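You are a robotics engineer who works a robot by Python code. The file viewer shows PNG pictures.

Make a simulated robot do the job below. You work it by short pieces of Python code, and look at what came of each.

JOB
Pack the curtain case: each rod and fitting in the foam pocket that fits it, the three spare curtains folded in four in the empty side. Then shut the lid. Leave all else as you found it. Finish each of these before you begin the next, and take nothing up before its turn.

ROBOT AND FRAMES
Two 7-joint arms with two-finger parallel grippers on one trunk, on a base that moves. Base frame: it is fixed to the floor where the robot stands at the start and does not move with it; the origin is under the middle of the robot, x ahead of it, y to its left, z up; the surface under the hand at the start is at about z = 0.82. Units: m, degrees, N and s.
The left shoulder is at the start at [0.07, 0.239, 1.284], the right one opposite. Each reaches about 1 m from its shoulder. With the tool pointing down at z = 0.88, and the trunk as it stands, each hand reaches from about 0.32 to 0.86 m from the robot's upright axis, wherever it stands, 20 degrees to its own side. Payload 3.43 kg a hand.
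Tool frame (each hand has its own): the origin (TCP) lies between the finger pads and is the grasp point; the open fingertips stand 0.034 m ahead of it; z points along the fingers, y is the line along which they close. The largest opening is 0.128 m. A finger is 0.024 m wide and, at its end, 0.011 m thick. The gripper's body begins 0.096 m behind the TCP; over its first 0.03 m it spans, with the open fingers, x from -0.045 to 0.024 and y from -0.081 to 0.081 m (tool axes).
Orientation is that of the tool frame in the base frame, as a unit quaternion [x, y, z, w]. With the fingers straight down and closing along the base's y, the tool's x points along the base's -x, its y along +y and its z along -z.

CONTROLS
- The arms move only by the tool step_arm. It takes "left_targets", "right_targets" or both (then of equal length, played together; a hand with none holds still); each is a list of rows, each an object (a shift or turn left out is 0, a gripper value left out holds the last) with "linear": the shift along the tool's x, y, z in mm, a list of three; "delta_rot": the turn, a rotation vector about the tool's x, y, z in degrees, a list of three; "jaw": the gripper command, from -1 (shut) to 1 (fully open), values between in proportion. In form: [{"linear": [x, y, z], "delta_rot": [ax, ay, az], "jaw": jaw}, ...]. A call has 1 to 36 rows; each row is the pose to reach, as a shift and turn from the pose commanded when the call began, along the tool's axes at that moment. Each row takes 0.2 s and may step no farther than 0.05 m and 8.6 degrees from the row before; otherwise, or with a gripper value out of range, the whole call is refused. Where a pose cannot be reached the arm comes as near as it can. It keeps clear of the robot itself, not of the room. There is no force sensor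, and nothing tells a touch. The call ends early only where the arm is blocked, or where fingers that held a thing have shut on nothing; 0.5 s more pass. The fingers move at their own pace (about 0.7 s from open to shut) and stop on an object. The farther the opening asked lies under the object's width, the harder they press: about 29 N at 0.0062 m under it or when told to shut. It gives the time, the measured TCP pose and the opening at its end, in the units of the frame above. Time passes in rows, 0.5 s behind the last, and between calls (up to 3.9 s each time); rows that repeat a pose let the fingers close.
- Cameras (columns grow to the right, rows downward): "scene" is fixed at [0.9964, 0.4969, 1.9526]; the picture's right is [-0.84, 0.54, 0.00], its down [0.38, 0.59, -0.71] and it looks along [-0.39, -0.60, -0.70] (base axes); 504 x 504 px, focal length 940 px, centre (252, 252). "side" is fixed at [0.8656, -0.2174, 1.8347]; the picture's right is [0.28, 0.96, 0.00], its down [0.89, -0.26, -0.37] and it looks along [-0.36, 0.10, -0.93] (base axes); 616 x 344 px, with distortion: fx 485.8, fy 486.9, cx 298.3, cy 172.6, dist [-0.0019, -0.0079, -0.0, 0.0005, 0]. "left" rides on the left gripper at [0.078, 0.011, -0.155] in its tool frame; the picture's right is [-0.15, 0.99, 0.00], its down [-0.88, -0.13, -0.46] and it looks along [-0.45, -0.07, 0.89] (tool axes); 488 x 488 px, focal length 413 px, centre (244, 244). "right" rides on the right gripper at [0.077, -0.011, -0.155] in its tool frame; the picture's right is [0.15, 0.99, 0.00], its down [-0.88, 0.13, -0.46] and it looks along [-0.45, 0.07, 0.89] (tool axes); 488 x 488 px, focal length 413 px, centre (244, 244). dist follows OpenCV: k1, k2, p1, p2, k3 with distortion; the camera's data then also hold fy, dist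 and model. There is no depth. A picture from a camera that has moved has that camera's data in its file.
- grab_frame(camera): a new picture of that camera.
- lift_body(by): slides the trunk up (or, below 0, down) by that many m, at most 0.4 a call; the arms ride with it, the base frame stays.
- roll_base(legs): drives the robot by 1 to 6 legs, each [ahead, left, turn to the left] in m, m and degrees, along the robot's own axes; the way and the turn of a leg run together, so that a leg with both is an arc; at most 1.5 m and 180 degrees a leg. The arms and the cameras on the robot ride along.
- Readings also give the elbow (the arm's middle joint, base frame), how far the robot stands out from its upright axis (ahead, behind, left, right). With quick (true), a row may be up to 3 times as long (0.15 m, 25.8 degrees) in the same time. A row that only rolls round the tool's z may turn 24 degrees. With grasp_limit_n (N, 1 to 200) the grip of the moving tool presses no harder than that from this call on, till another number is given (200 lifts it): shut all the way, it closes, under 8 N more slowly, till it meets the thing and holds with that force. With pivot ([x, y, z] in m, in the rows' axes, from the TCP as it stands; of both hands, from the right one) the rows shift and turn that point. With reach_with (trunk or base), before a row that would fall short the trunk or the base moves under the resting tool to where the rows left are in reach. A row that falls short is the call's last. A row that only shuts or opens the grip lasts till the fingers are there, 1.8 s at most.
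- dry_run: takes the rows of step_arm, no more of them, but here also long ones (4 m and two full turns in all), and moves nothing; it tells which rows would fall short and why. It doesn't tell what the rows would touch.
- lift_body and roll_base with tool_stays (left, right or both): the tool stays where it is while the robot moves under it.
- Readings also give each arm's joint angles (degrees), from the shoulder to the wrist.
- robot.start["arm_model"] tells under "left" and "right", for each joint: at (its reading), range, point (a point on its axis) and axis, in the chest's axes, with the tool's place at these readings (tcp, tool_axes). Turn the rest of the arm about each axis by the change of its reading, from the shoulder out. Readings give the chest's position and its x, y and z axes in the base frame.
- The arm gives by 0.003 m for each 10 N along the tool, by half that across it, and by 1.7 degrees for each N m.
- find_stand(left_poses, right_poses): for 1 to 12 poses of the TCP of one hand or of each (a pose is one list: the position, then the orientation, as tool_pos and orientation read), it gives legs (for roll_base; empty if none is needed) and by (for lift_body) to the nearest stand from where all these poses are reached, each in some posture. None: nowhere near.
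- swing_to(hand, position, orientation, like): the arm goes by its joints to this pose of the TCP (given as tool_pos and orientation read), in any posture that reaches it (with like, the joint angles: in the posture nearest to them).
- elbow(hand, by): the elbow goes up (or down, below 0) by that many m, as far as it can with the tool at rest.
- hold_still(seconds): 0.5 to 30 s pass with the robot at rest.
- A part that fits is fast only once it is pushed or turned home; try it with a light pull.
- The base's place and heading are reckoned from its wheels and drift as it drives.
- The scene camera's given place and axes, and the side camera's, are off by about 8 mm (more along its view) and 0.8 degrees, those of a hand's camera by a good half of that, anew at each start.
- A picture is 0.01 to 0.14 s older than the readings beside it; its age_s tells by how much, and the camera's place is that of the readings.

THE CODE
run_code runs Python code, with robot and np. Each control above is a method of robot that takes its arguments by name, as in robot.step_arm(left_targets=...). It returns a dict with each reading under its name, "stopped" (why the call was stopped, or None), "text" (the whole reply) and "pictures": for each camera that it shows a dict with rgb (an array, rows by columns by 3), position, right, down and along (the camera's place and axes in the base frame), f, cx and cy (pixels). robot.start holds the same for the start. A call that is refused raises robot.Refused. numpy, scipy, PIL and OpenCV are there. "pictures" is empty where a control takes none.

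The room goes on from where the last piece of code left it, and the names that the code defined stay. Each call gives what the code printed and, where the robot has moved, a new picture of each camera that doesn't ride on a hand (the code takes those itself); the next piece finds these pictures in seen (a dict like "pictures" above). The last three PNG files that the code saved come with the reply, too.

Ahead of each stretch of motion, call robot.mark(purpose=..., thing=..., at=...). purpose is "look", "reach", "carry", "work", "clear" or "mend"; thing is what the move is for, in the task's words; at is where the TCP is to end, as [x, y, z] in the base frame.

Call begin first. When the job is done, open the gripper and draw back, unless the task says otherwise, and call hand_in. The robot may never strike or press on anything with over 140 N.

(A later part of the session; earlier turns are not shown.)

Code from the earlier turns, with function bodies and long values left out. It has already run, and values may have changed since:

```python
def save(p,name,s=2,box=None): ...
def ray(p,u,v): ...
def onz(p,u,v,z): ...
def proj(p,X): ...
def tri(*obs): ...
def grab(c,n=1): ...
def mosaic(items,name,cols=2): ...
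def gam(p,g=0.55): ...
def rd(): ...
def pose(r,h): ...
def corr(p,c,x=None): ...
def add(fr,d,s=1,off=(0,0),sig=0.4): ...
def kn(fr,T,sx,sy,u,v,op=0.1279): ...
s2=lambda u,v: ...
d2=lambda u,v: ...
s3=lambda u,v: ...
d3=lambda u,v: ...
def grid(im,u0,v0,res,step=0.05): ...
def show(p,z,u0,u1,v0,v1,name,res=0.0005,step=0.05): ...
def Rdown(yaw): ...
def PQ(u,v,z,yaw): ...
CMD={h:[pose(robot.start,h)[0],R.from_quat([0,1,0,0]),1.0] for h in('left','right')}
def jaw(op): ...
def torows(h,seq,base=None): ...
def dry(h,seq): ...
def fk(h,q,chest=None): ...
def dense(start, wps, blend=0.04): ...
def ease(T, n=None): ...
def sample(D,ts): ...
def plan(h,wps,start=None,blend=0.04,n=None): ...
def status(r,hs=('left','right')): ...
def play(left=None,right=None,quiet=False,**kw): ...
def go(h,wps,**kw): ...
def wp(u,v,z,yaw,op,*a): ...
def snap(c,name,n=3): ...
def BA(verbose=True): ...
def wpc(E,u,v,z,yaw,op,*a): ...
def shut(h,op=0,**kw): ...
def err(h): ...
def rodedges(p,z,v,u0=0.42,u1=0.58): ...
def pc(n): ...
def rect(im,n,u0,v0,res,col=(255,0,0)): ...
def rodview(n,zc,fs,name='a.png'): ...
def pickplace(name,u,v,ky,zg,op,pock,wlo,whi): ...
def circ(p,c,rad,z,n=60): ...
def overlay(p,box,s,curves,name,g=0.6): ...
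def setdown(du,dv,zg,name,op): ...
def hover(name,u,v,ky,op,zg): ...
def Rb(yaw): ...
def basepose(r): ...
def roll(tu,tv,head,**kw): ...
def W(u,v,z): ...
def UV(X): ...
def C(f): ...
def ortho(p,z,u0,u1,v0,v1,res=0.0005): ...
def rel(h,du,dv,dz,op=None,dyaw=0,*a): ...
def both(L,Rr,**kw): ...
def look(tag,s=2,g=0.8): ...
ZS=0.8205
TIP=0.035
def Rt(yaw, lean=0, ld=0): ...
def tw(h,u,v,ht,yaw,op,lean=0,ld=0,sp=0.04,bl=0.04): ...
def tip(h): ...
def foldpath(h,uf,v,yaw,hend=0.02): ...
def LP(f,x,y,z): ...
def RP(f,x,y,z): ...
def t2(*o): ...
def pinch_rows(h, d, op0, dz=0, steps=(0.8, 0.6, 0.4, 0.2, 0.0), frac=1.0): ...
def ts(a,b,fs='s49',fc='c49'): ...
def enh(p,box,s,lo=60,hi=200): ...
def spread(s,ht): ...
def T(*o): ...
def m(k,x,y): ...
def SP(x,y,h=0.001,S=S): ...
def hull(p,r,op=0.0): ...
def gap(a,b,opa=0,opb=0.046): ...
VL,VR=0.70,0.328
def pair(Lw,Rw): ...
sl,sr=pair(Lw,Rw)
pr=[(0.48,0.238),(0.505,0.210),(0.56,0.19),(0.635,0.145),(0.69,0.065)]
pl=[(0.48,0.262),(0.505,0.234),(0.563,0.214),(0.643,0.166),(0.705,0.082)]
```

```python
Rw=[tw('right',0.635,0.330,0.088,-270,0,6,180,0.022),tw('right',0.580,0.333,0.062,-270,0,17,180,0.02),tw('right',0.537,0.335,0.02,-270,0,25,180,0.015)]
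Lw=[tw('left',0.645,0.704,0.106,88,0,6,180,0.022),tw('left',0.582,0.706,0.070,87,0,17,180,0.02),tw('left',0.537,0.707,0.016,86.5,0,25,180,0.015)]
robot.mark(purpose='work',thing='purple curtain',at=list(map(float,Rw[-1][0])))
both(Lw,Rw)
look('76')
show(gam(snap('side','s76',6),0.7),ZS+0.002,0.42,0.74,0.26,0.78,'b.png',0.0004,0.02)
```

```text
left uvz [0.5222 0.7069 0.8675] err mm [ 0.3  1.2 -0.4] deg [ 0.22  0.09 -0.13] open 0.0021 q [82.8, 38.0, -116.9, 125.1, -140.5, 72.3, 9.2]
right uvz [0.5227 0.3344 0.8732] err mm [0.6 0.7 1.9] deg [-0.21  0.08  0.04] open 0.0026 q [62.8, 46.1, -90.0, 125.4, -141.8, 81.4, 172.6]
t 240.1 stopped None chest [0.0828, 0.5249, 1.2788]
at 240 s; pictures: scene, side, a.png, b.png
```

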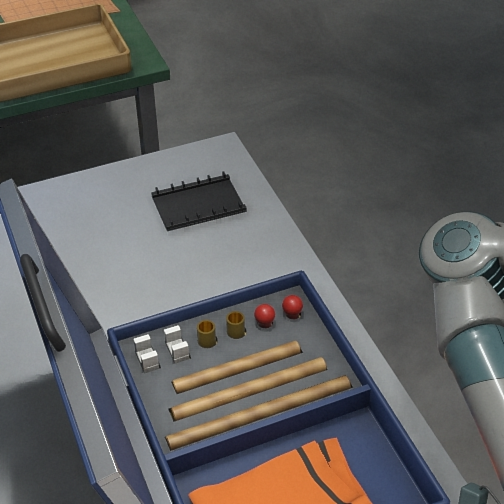

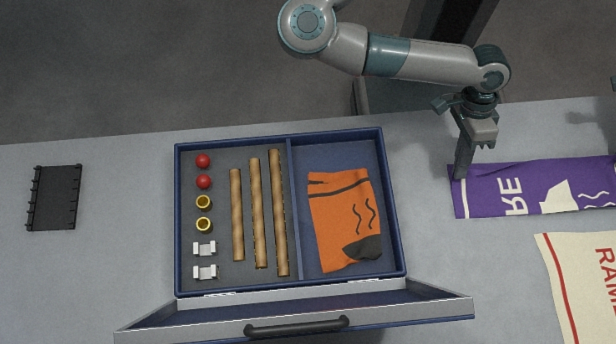

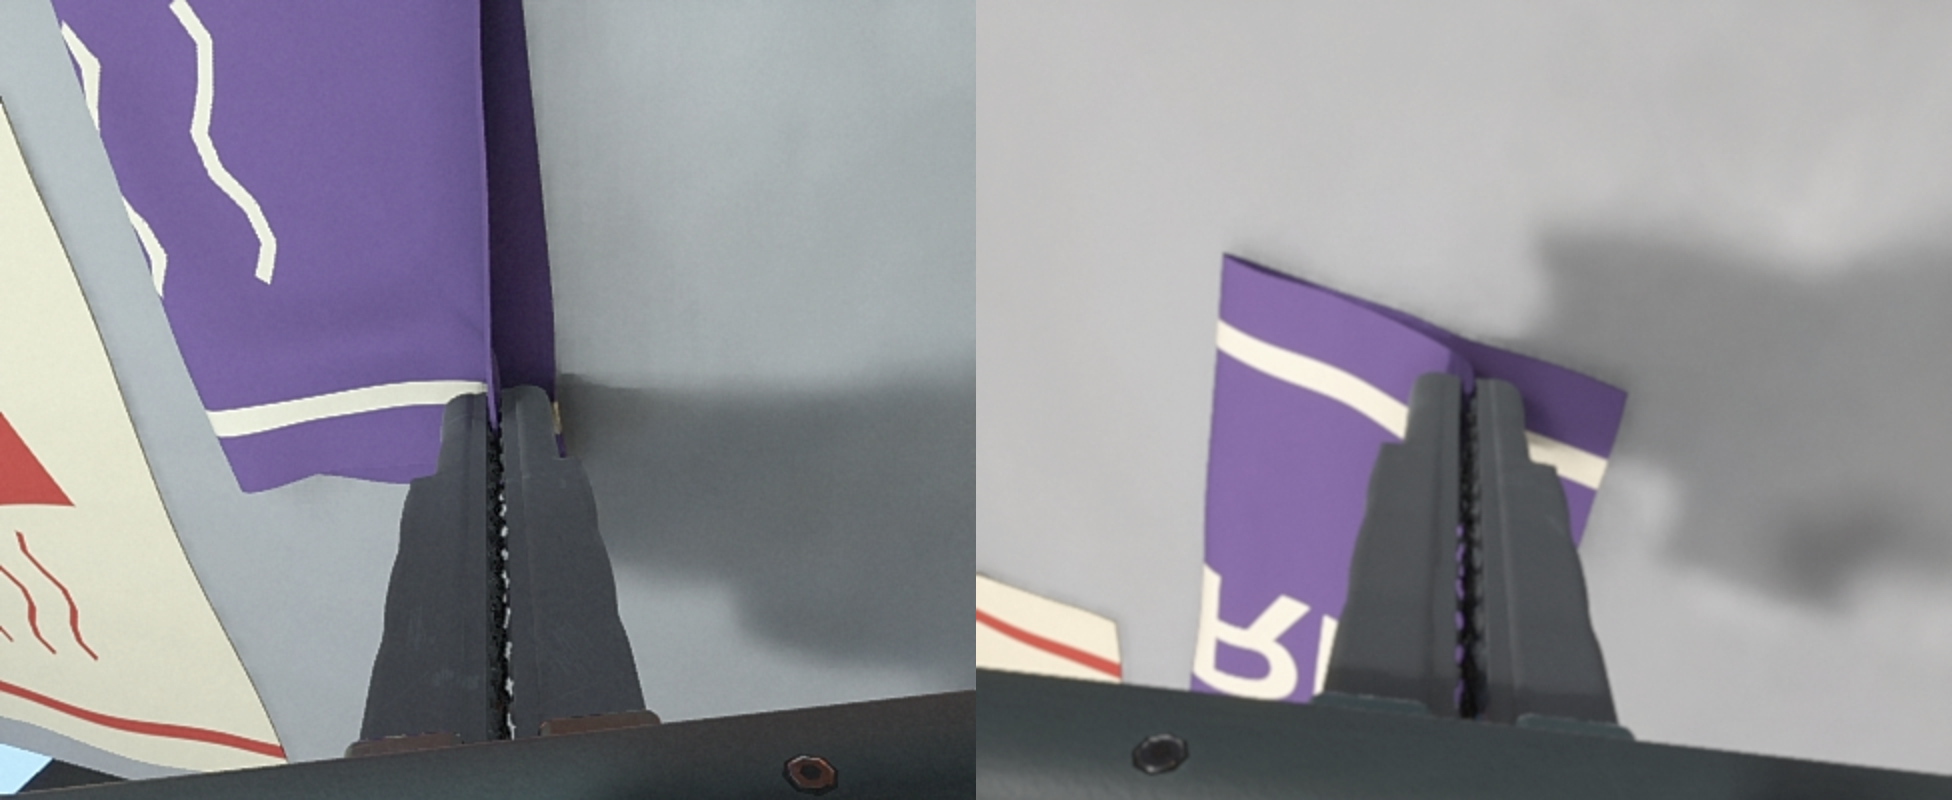

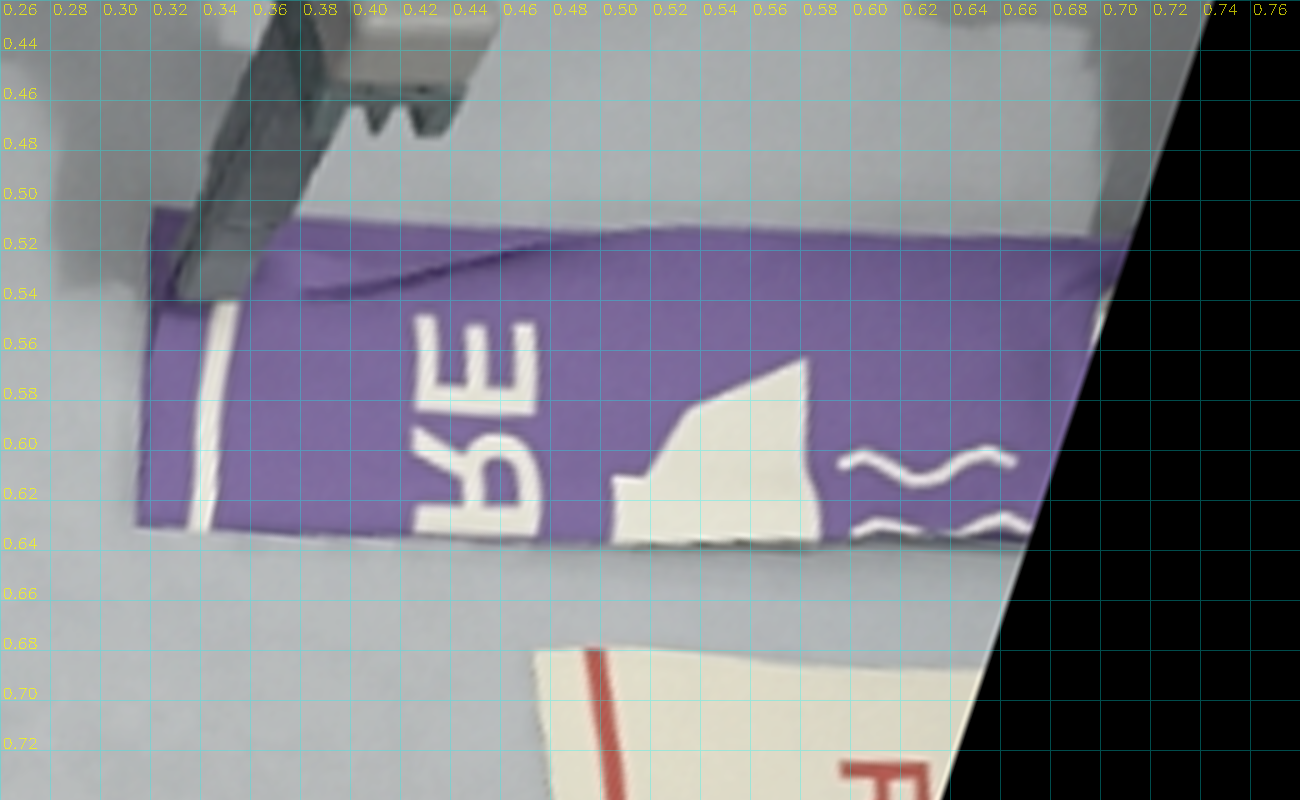

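```python
robot.mark(purpose='clear',thing='purple curtain',at=list(map(float,W(0.58,0.715,ZS+0.05+TIP))))
L1=[tw('left',0.533,0.707,0.014,86.5,0,25,180)[:3],tw('left',0.531,0.707,0.014,86.5,0.012,25,180)[:3],tw('left',0.529,0.707,0.016,86.5,0.024,25,180)[:3]]
R1=[tuple(CMD['right']),tw('right',0.537,0.335,0.02,-269,0.022,25,180)[:3],tw('right',0.537,0.335,0.02,-268,0.045,25,180)[:3]]
L2=plan('left',[tw('left',0.508,0.707,0.05,80,0.03,20,180,0.03,0.02),tw('left',0.578,0.716,0.05,-2,0.047)],start=L1[-1])
R2=plan('right',[tw('right',0.535,0.335,0.016,-268,0.045,8,180,0.02)],start=R1[-1])
play(left=L1+L2,right=R1+R2)
look('77')
show(gam(snap('side','s77',6),0.7),ZS+0.002,0.42,0.74,0.26,0.78,'b.png',0.0004,0.02)
```

```text
left uvz [0.5777 0.7153 0.9048] err mm [-0.1  0.7 -0.4] deg [ 0.11 -0.01 -0.09] open 0.0458 q [97.2, 31.8, -122.5, 101.7, -89.9, 60.7, -113.1]
right uvz [0.5308 0.3352 0.8719] err mm [0.9 1.5 1.6] deg [-0.14 -0.14  0.25] open 0.0455 q [63.1, 42.7, -82.1, 114.4, -120.3, 85.7, 158.1]
t 243.8 stopped None chest [0.0835, 0.5248, 1.2781]
at 244 s; pictures: scene, side, a.png, b.png
```

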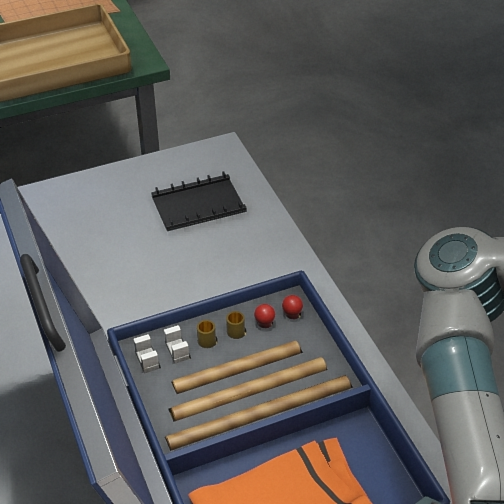

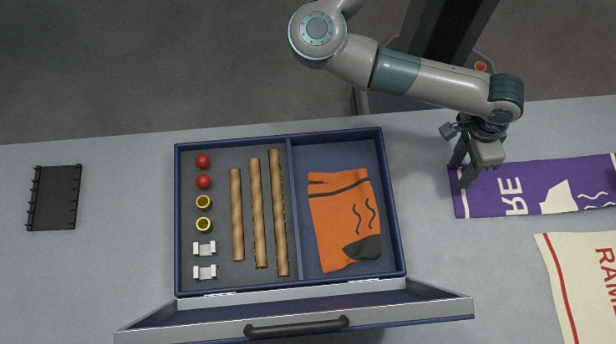

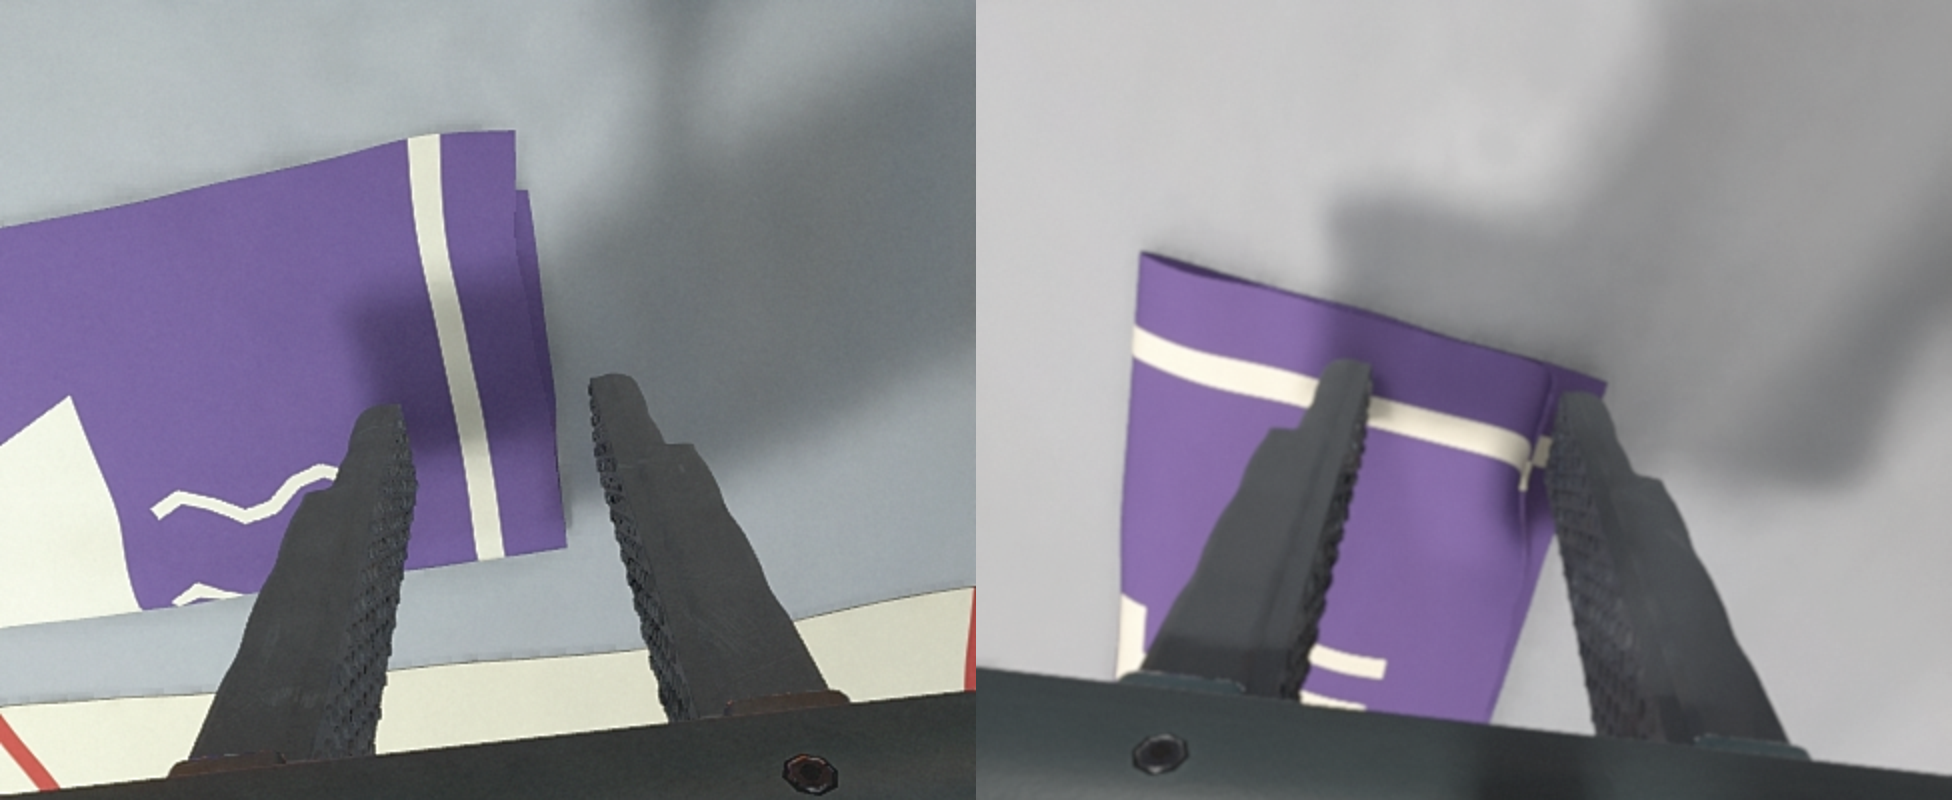

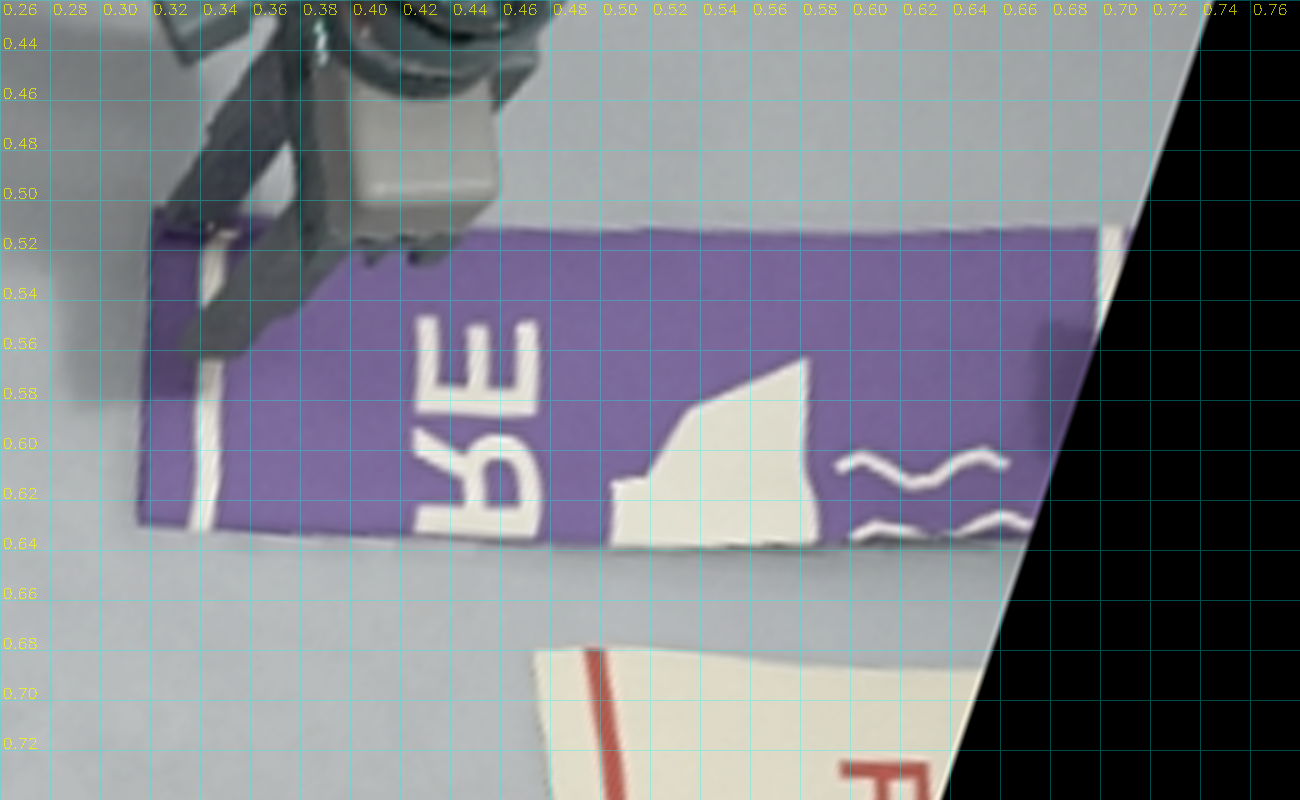

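```python
for px in [(515,130),(528,190),(545,320),(556,420),(566,547),(541,360)]: print(px,LP('l77',*px,ZS+0.002))
for ln in (25,20,15):
    print(ln,dry('left',[tw('left',0.565,0.40,0.08,-3,0,ln*0.7,-90)[:3],tw('left',0.565,0.355,0.024,-3,0,ln,-90)[:3]]))
```

```text
(515, 130) [0.5121 0.7312 0.8225]
(528, 190) [0.5277 0.7322 0.8225]
(545, 320) [0.5647 0.7315 0.8225]
(556, 420) [0.597  0.7302 0.8225]
(566, 547) [0.6437 0.727  0.8225]
(541, 360) [0.5767 0.7285 0.8225]
25 left hand would fall short: row 1, 2 (row 1: the arm would meet the other arm; short by 0.04 m and 2.0 degrees; no clear posture reaches the last pose from here; it does with the base 0.0 m ahead and -0.1 to the left and the trunk moved by -0.3; with reach_with the robot looks for a place from which the rows are in reach)
20 left hand would fall short: row 1, 2 (row 1: the arm would meet the other arm; short by 0.042 m and 2.0 degrees; the last pose is in reach with the trunk moved by -0.15 m; with reach_with the robot looks for a place from which the rows are in reach)
15 left hand would fall short: row 1, 2 (row 1: the arm would meet the other arm; short by 0.043 m and 1.0 degrees; the last pose is in reach with the trunk moved by -0.15 m; with reach_with the robot looks for a place from which the rows are in reach)
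at 244 s; pictures: scene, side
```

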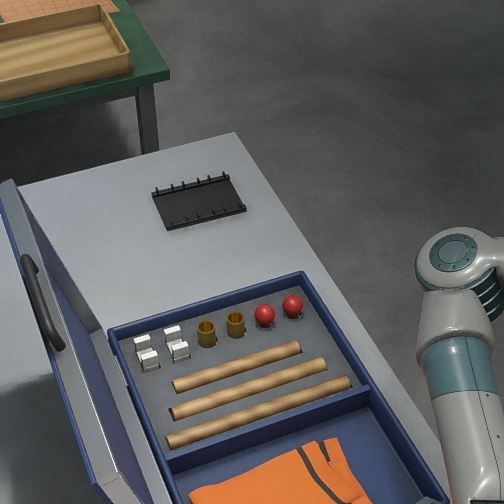

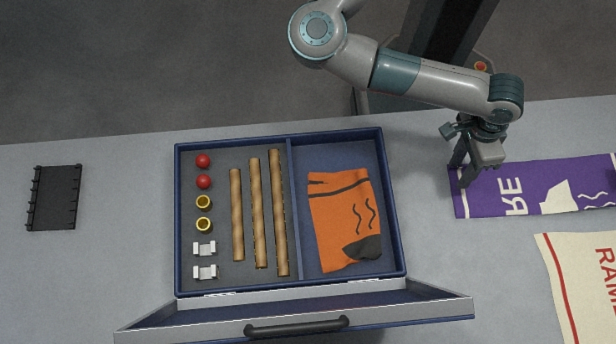

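```python
robot.mark(purpose='work',thing='purple curtain',at=list(map(float,W(0.579,0.7135,ZS+TIP))))
Rw=[tw('right',0.515,0.335,0.009,-268,0.045,0,180,0.012,0.005),tw('right',0.495,0.335,0.004,-268,0.045,0,180,0.01,0.004),tw('right',0.476,0.335,0.0035,-268,0.045,0,180,0.01,0.004),
    tw('right',0.468,0.33,0.05,-262,0.047,0,0,0.03,0.02),tw('right',0.48,0.22,0.13,-225,0.05,0,0,0.045,0.06),tw('right',0.50,0.05,0.14,-185,0.05,0,0,0.045)]
sr=plan('right',Rw)
sl=plan('left',[tw('left',0.580,0.7135,0.02,-3,0.047,1,90,0.015,0.005),tw('left',0.580,0.7135,-0.002,-3,0.047,1,90,0.012)])
print(len(sr),len(sl))
play(left=[tuple(CMD['left'])]*(len(sr)-len(sl))+sl,right=sr)
print(tip('left'))
look('78')
show(gam(snap('side','s78',6),0.7),ZS+0.002,0.42,0.74,0.26,0.78,'b.png',0.0004,0.02)
for ln in (25,20,15):
    print(ln,dry('left',[tw('left',0.565,0.40,0.08,-3,0,ln*0.7,-90)[:3],tw('left',0.565,0.355,0.024,-3,0,ln,-90)[:3]]))
```

```text
18 5
left uvz [0.5799 0.7128 0.8555] err mm [-0.  -0.   2.3] deg [-0.05 -0.17 -0.01] open 0.0458 q [92.4, 30.4, -124.0, 98.0, -92.5, 56.2, -114.6]
right uvz [0.5011 0.0501 0.996 ] err mm [1.3 1.3 1.4] deg [-0.26 -0.2   0.25] open 0.0486 q [74.4, 73.2, -77.6, 107.0, -95.5, 88.6, 37.5]
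t 248.7 stopped None chest [0.0819, 0.5237, 1.2787]
[0.58   0.7121 0.    ]
25 left hand would fall short: row 2 (row 2: joint 2 at its end (1 is at the shoulder); short by 0.035 m and 3.0 degrees; no clear posture reaches the last pose from here; it does with the base 0.0 m ahead and -0.1 to the left; it does with the tool turned by [-13.0, -7.0, -4.0] degrees about the base axes; with reach_with the robot looks for a place from which the rows are in reach)
20 left hand would fall short: row 2 (row 2: joint 2 at its end (1 is at the shoulder); short by 0.017 m and 1.0 degrees; the last pose is in reach with the trunk moved by -0.15 m; with reach_with the robot looks for a place from which the rows are in reach)
15 every row is in reach
at 249 s; pictures: scene, side, a.png, b.png
```

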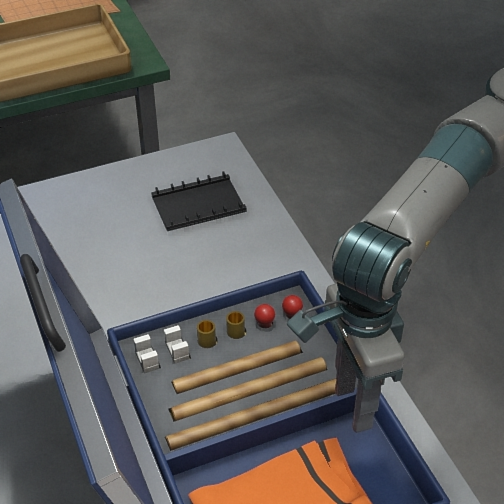

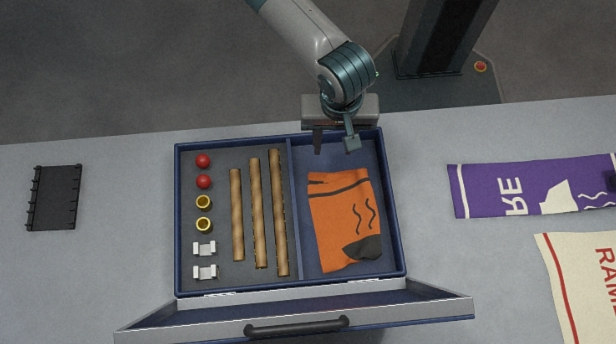

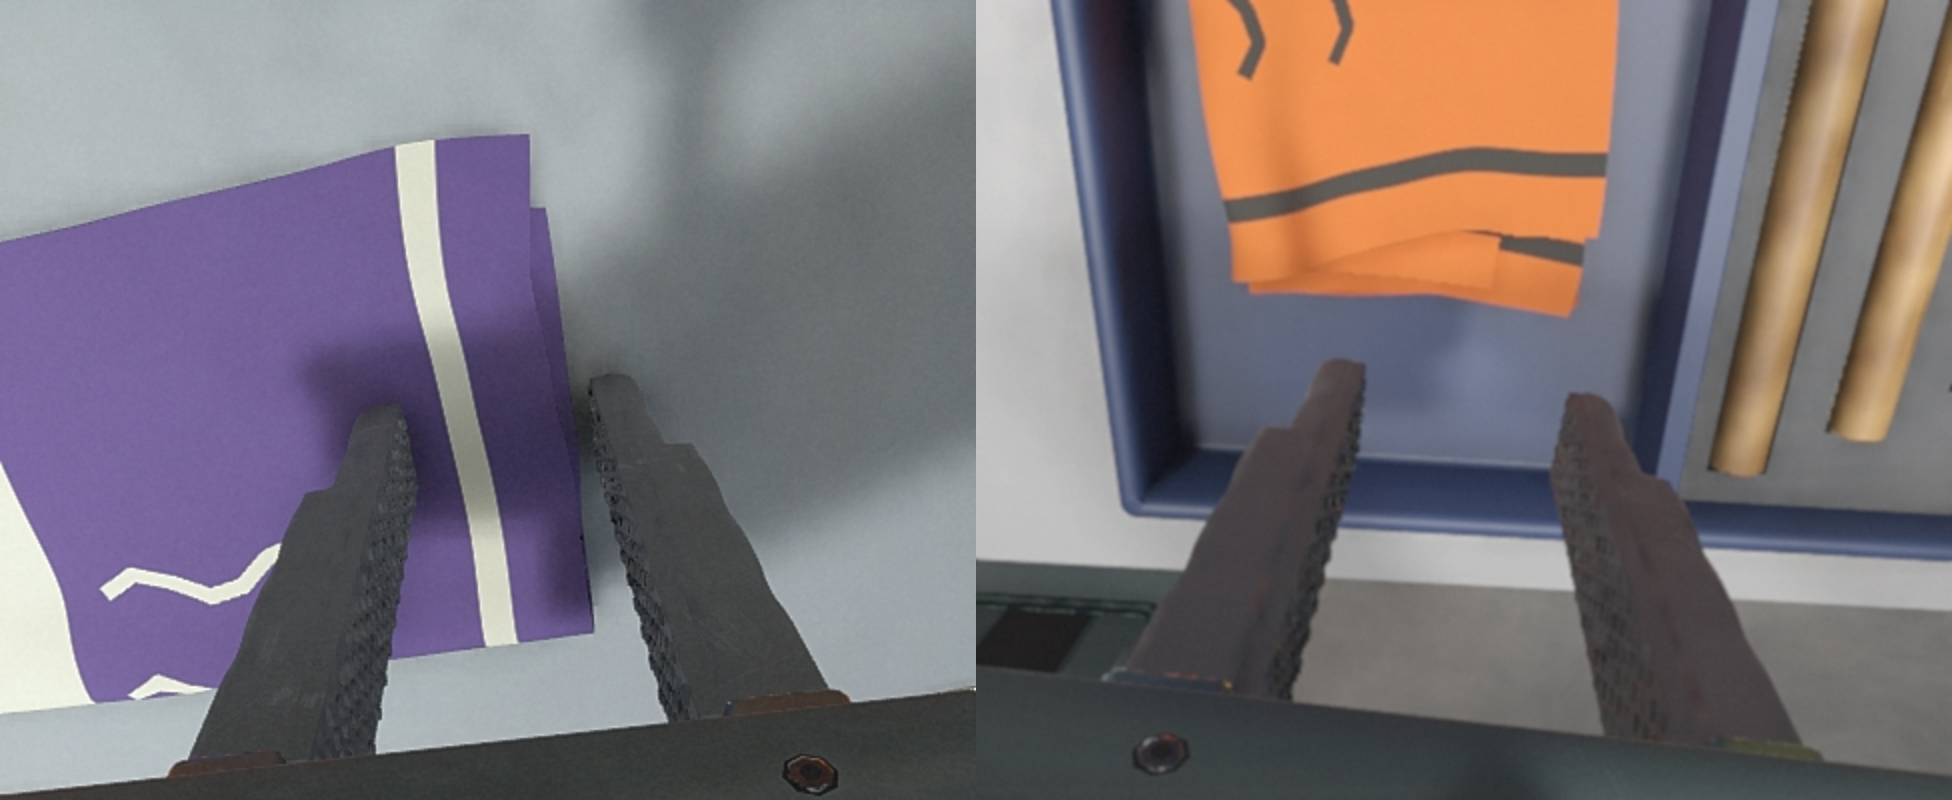

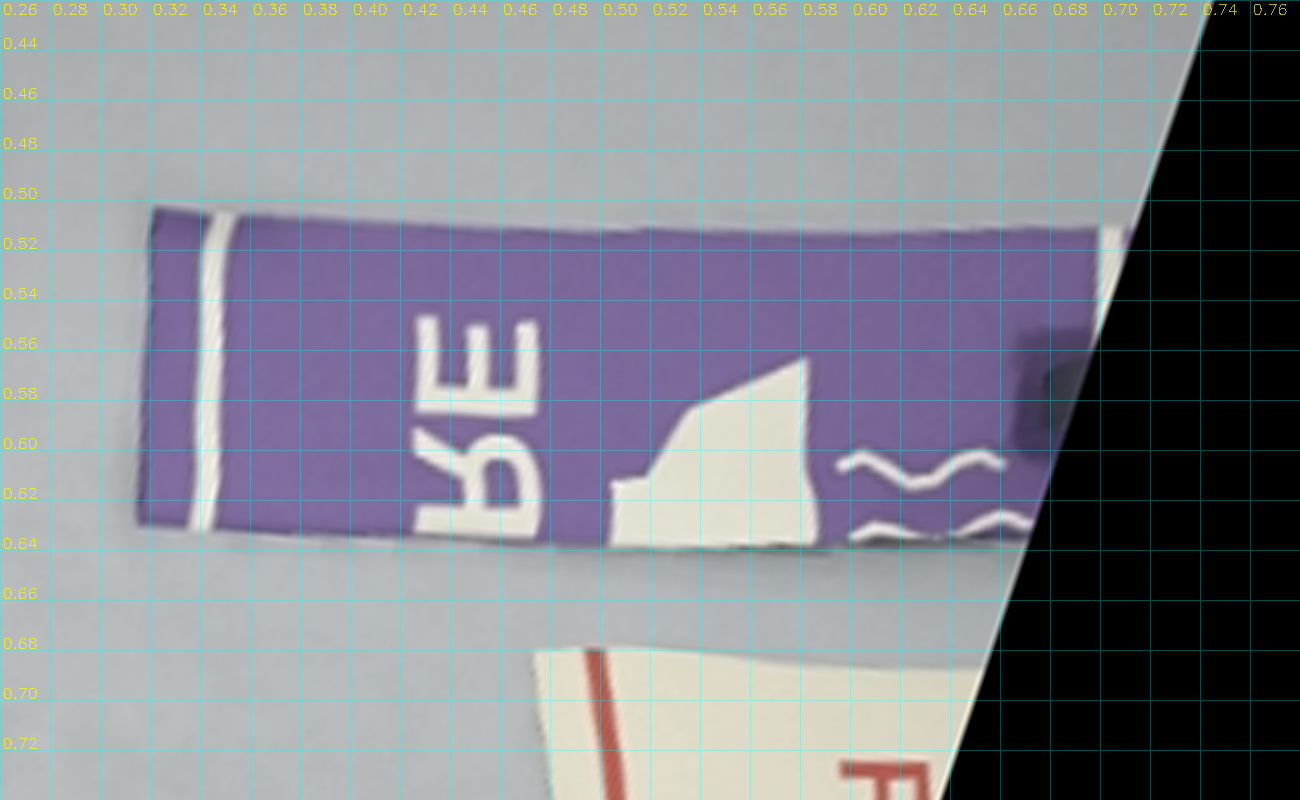

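```python
robot.mark(purpose='work',thing='purple curtain',at=list(map(float,W(0.567,0.355,ZS+0.024+TIP))))
play(left=pinch_rows('left',(-0.05,-0.998),0.046))
go('left',[tw('left',0.578,0.677,0.045,-3,0,1,90,0.02)])
look('79')
```

```text
left uvz [0.5795 0.6941 0.8559] err mm [0.6 0.7 2.7] deg [ 0.1   0.15 -0.02] open 0.006 q [92.0, 28.4, -123.3, 97.3, -92.2, 56.9, -113.3]
t 250.5 stopped None chest [0.0819, 0.5238, 1.2787]
left uvz [0.5777 0.6767 0.8999] err mm [-0.2  0.4 -0.3] deg [ 0.13  0.38 -0.02] open 0.0052 q [95.6, 28.0, -121.0, 100.0, -89.4, 60.3, -111.8]
t 252.2 stopped None chest [0.0827, 0.5236, 1.2786]
at 252 s; pictures: scene, side, a.png
```

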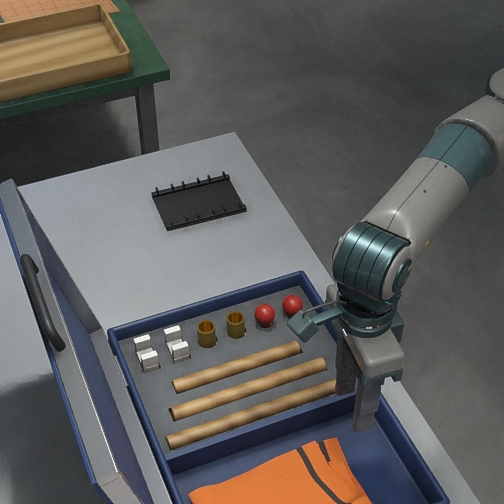

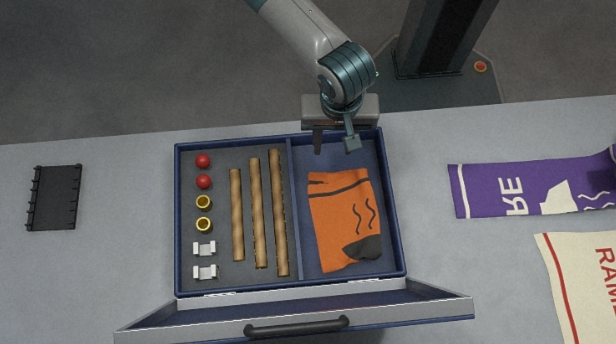

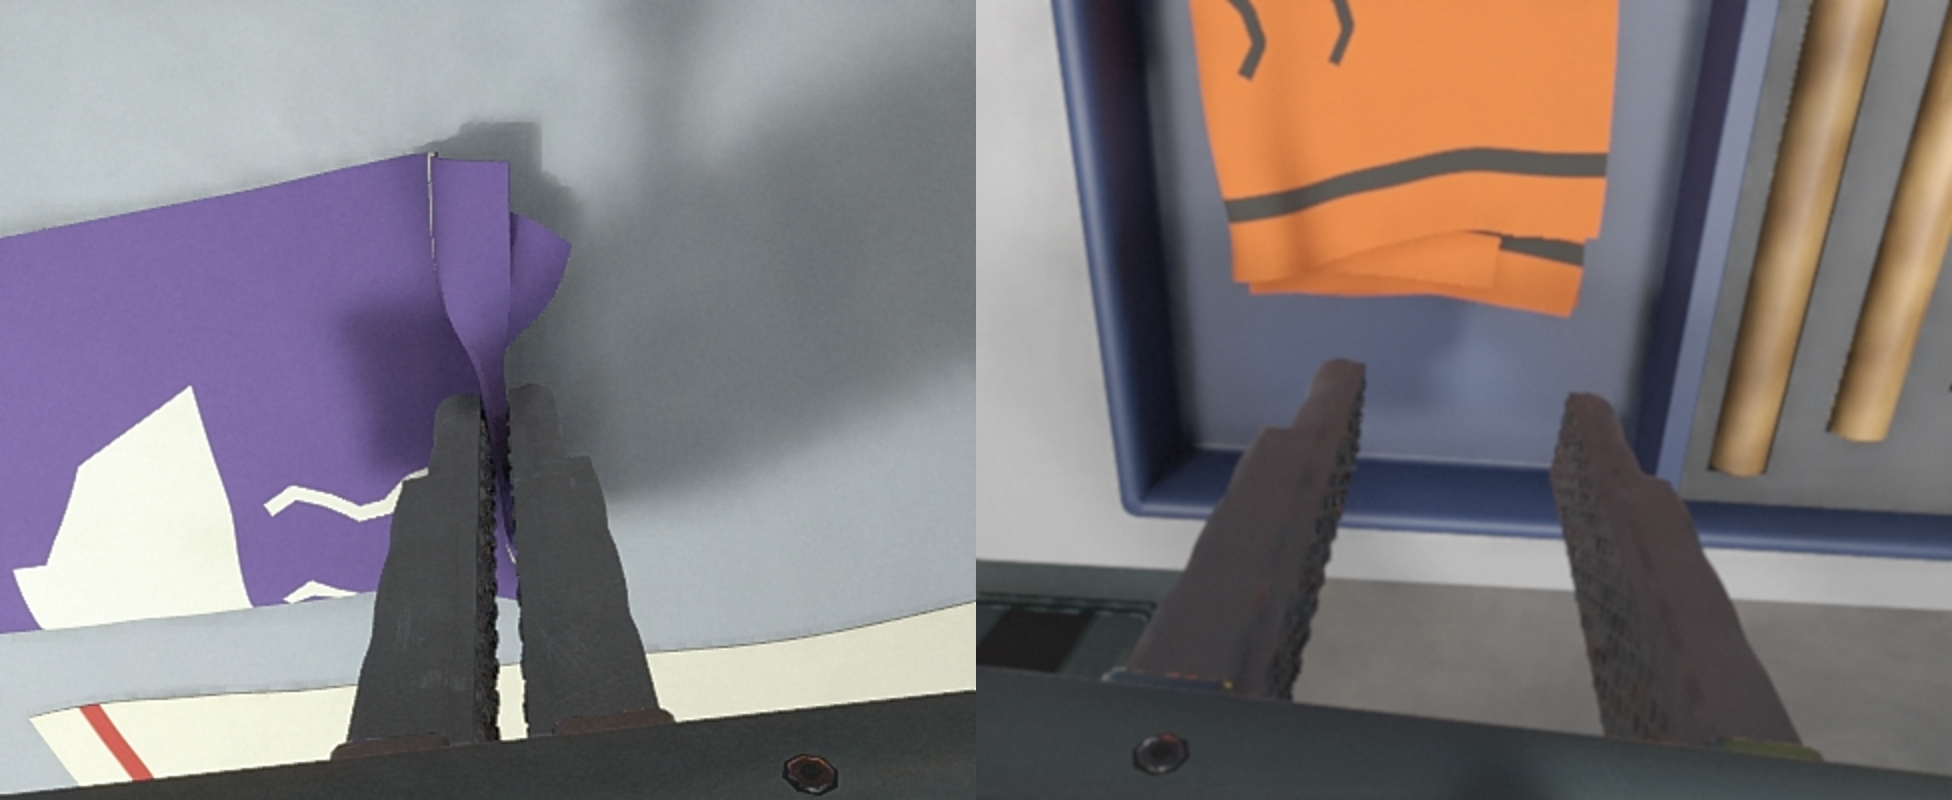

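```python
Lw=[tw('left',0.576,0.62,0.11,-3,0,1,-90,0.03),tw('left',0.574,0.545,0.137,-3,0,3,-90,0.03),tw('left',0.571,0.47,0.125,-3,0,7,-90,0.03),tw('left',0.569,0.40,0.08,-3,0,12,-90,0.026),tw('left',0.568,0.355,0.022,-3,0,15,-90,0.018)]
go('left',Lw)
look('80')
show(gam(C('l80'),0.7),ZS+0.002,0.46,0.68,0.26,0.58,'b.png',0.0003,0.02)
```

```text
left uvz [0.5677 0.3461 0.874 ] err mm [ 0.   1.5 -2. ] deg [ 0.07 -0.08 -0.02] open 0.0052 q [80.8, -22.6, -110.2, 47.4, -89.9, 86.2, -110.6]
t 256.8 stopped None chest [0.0822, 0.5214, 1.278]
at 257 s; pictures: scene, side, a.png, b.png
```

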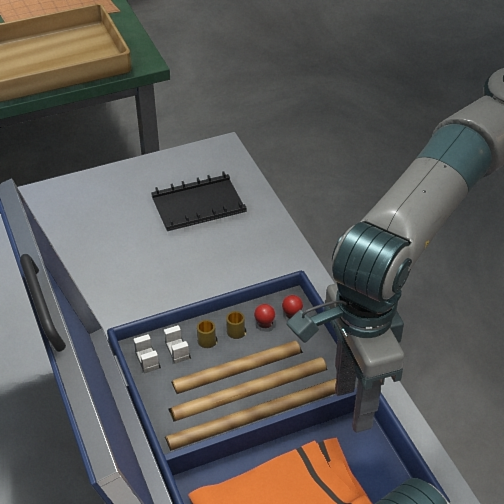

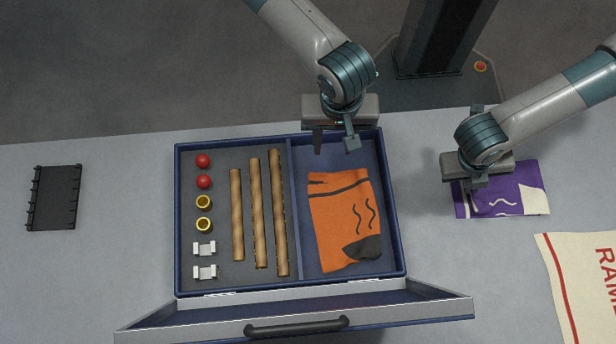

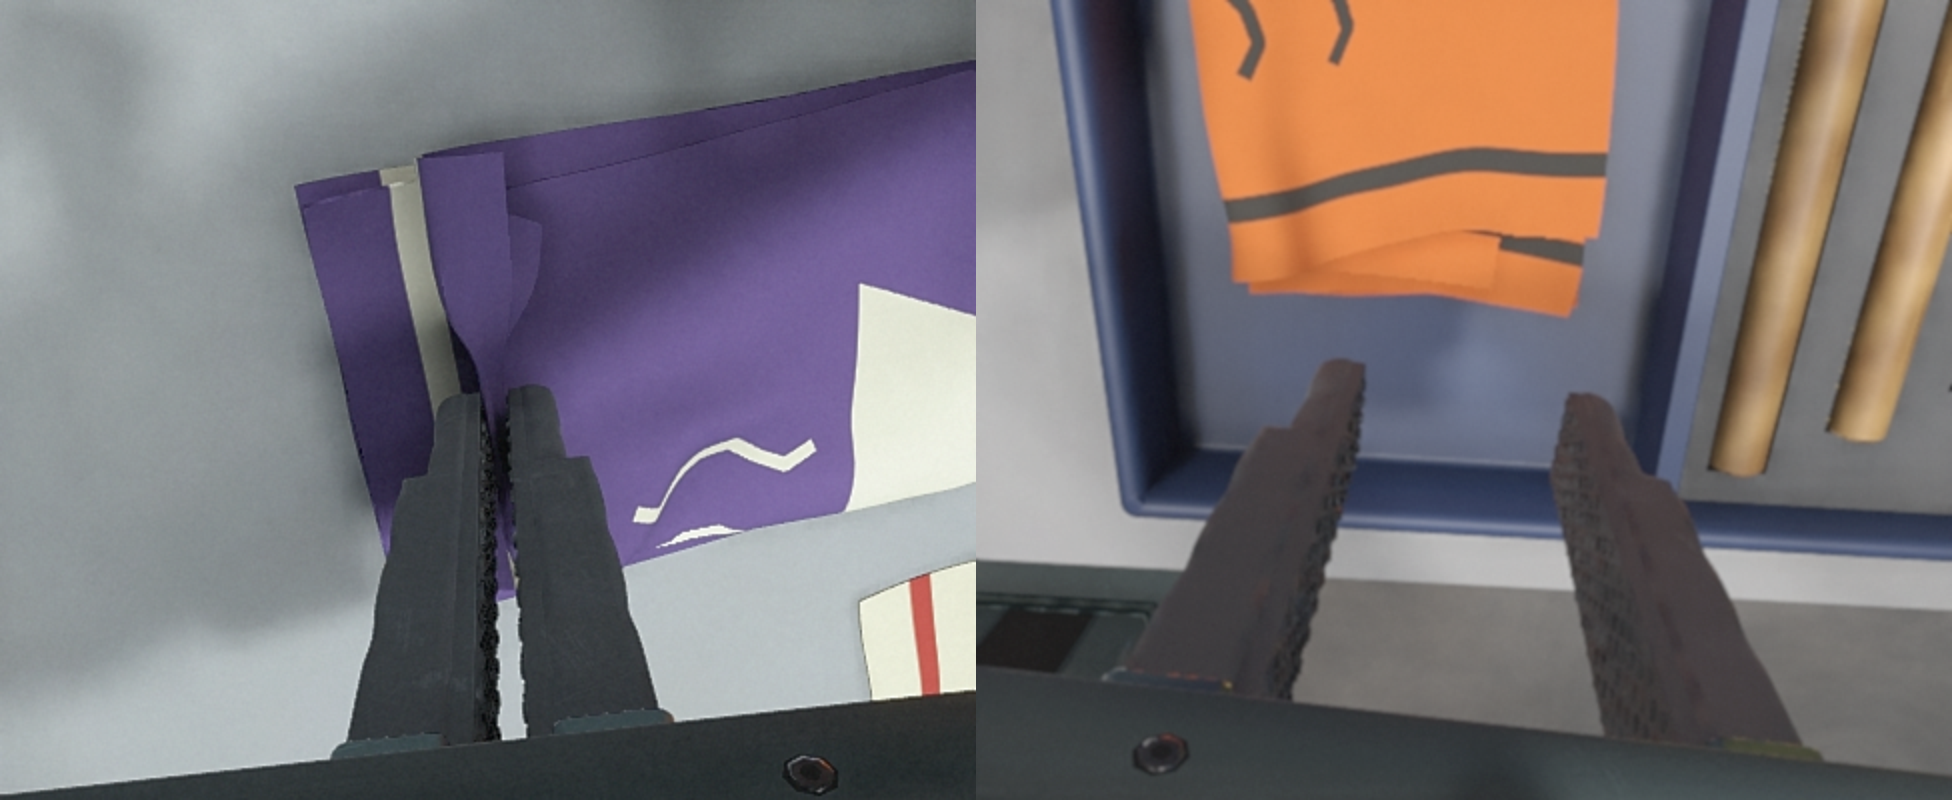

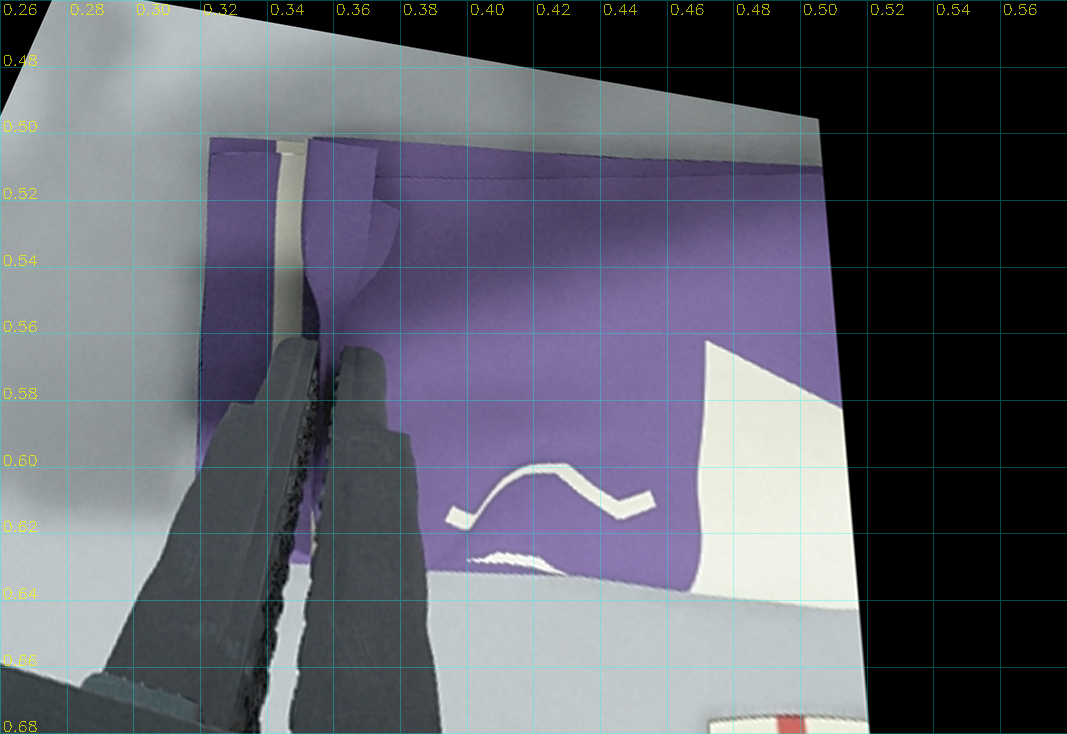

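```python
play(left=[tw('left',0.568,0.355,0.022,-3,0.022,15,-90)[:3],tw('left',0.568,0.355,0.022,-3,0.045,15,-90)[:3],tw('left',0.568,0.353,0.022,-3,0.045,10,-90)[:3],tw('left',0.568,0.349,0.021,-3,0.045,5,-90)[:3]])
look('81')
save(gam(C('s81'),0.6),'b.png',8,(430,140,570,240))
```

```text
left uvz [0.5672 0.3457 0.8748] err mm [-0.5  1.2 -1.3] deg [ 0.18  0.08 -0.14] open 0.0452 q [81.6, -15.2, -107.0, 58.9, -90.7, 78.1, -106.9]
t 258.8 stopped None chest [0.0822, 0.5213, 1.278]
at 259 s; pictures: scene, side, a.png, b.png
```

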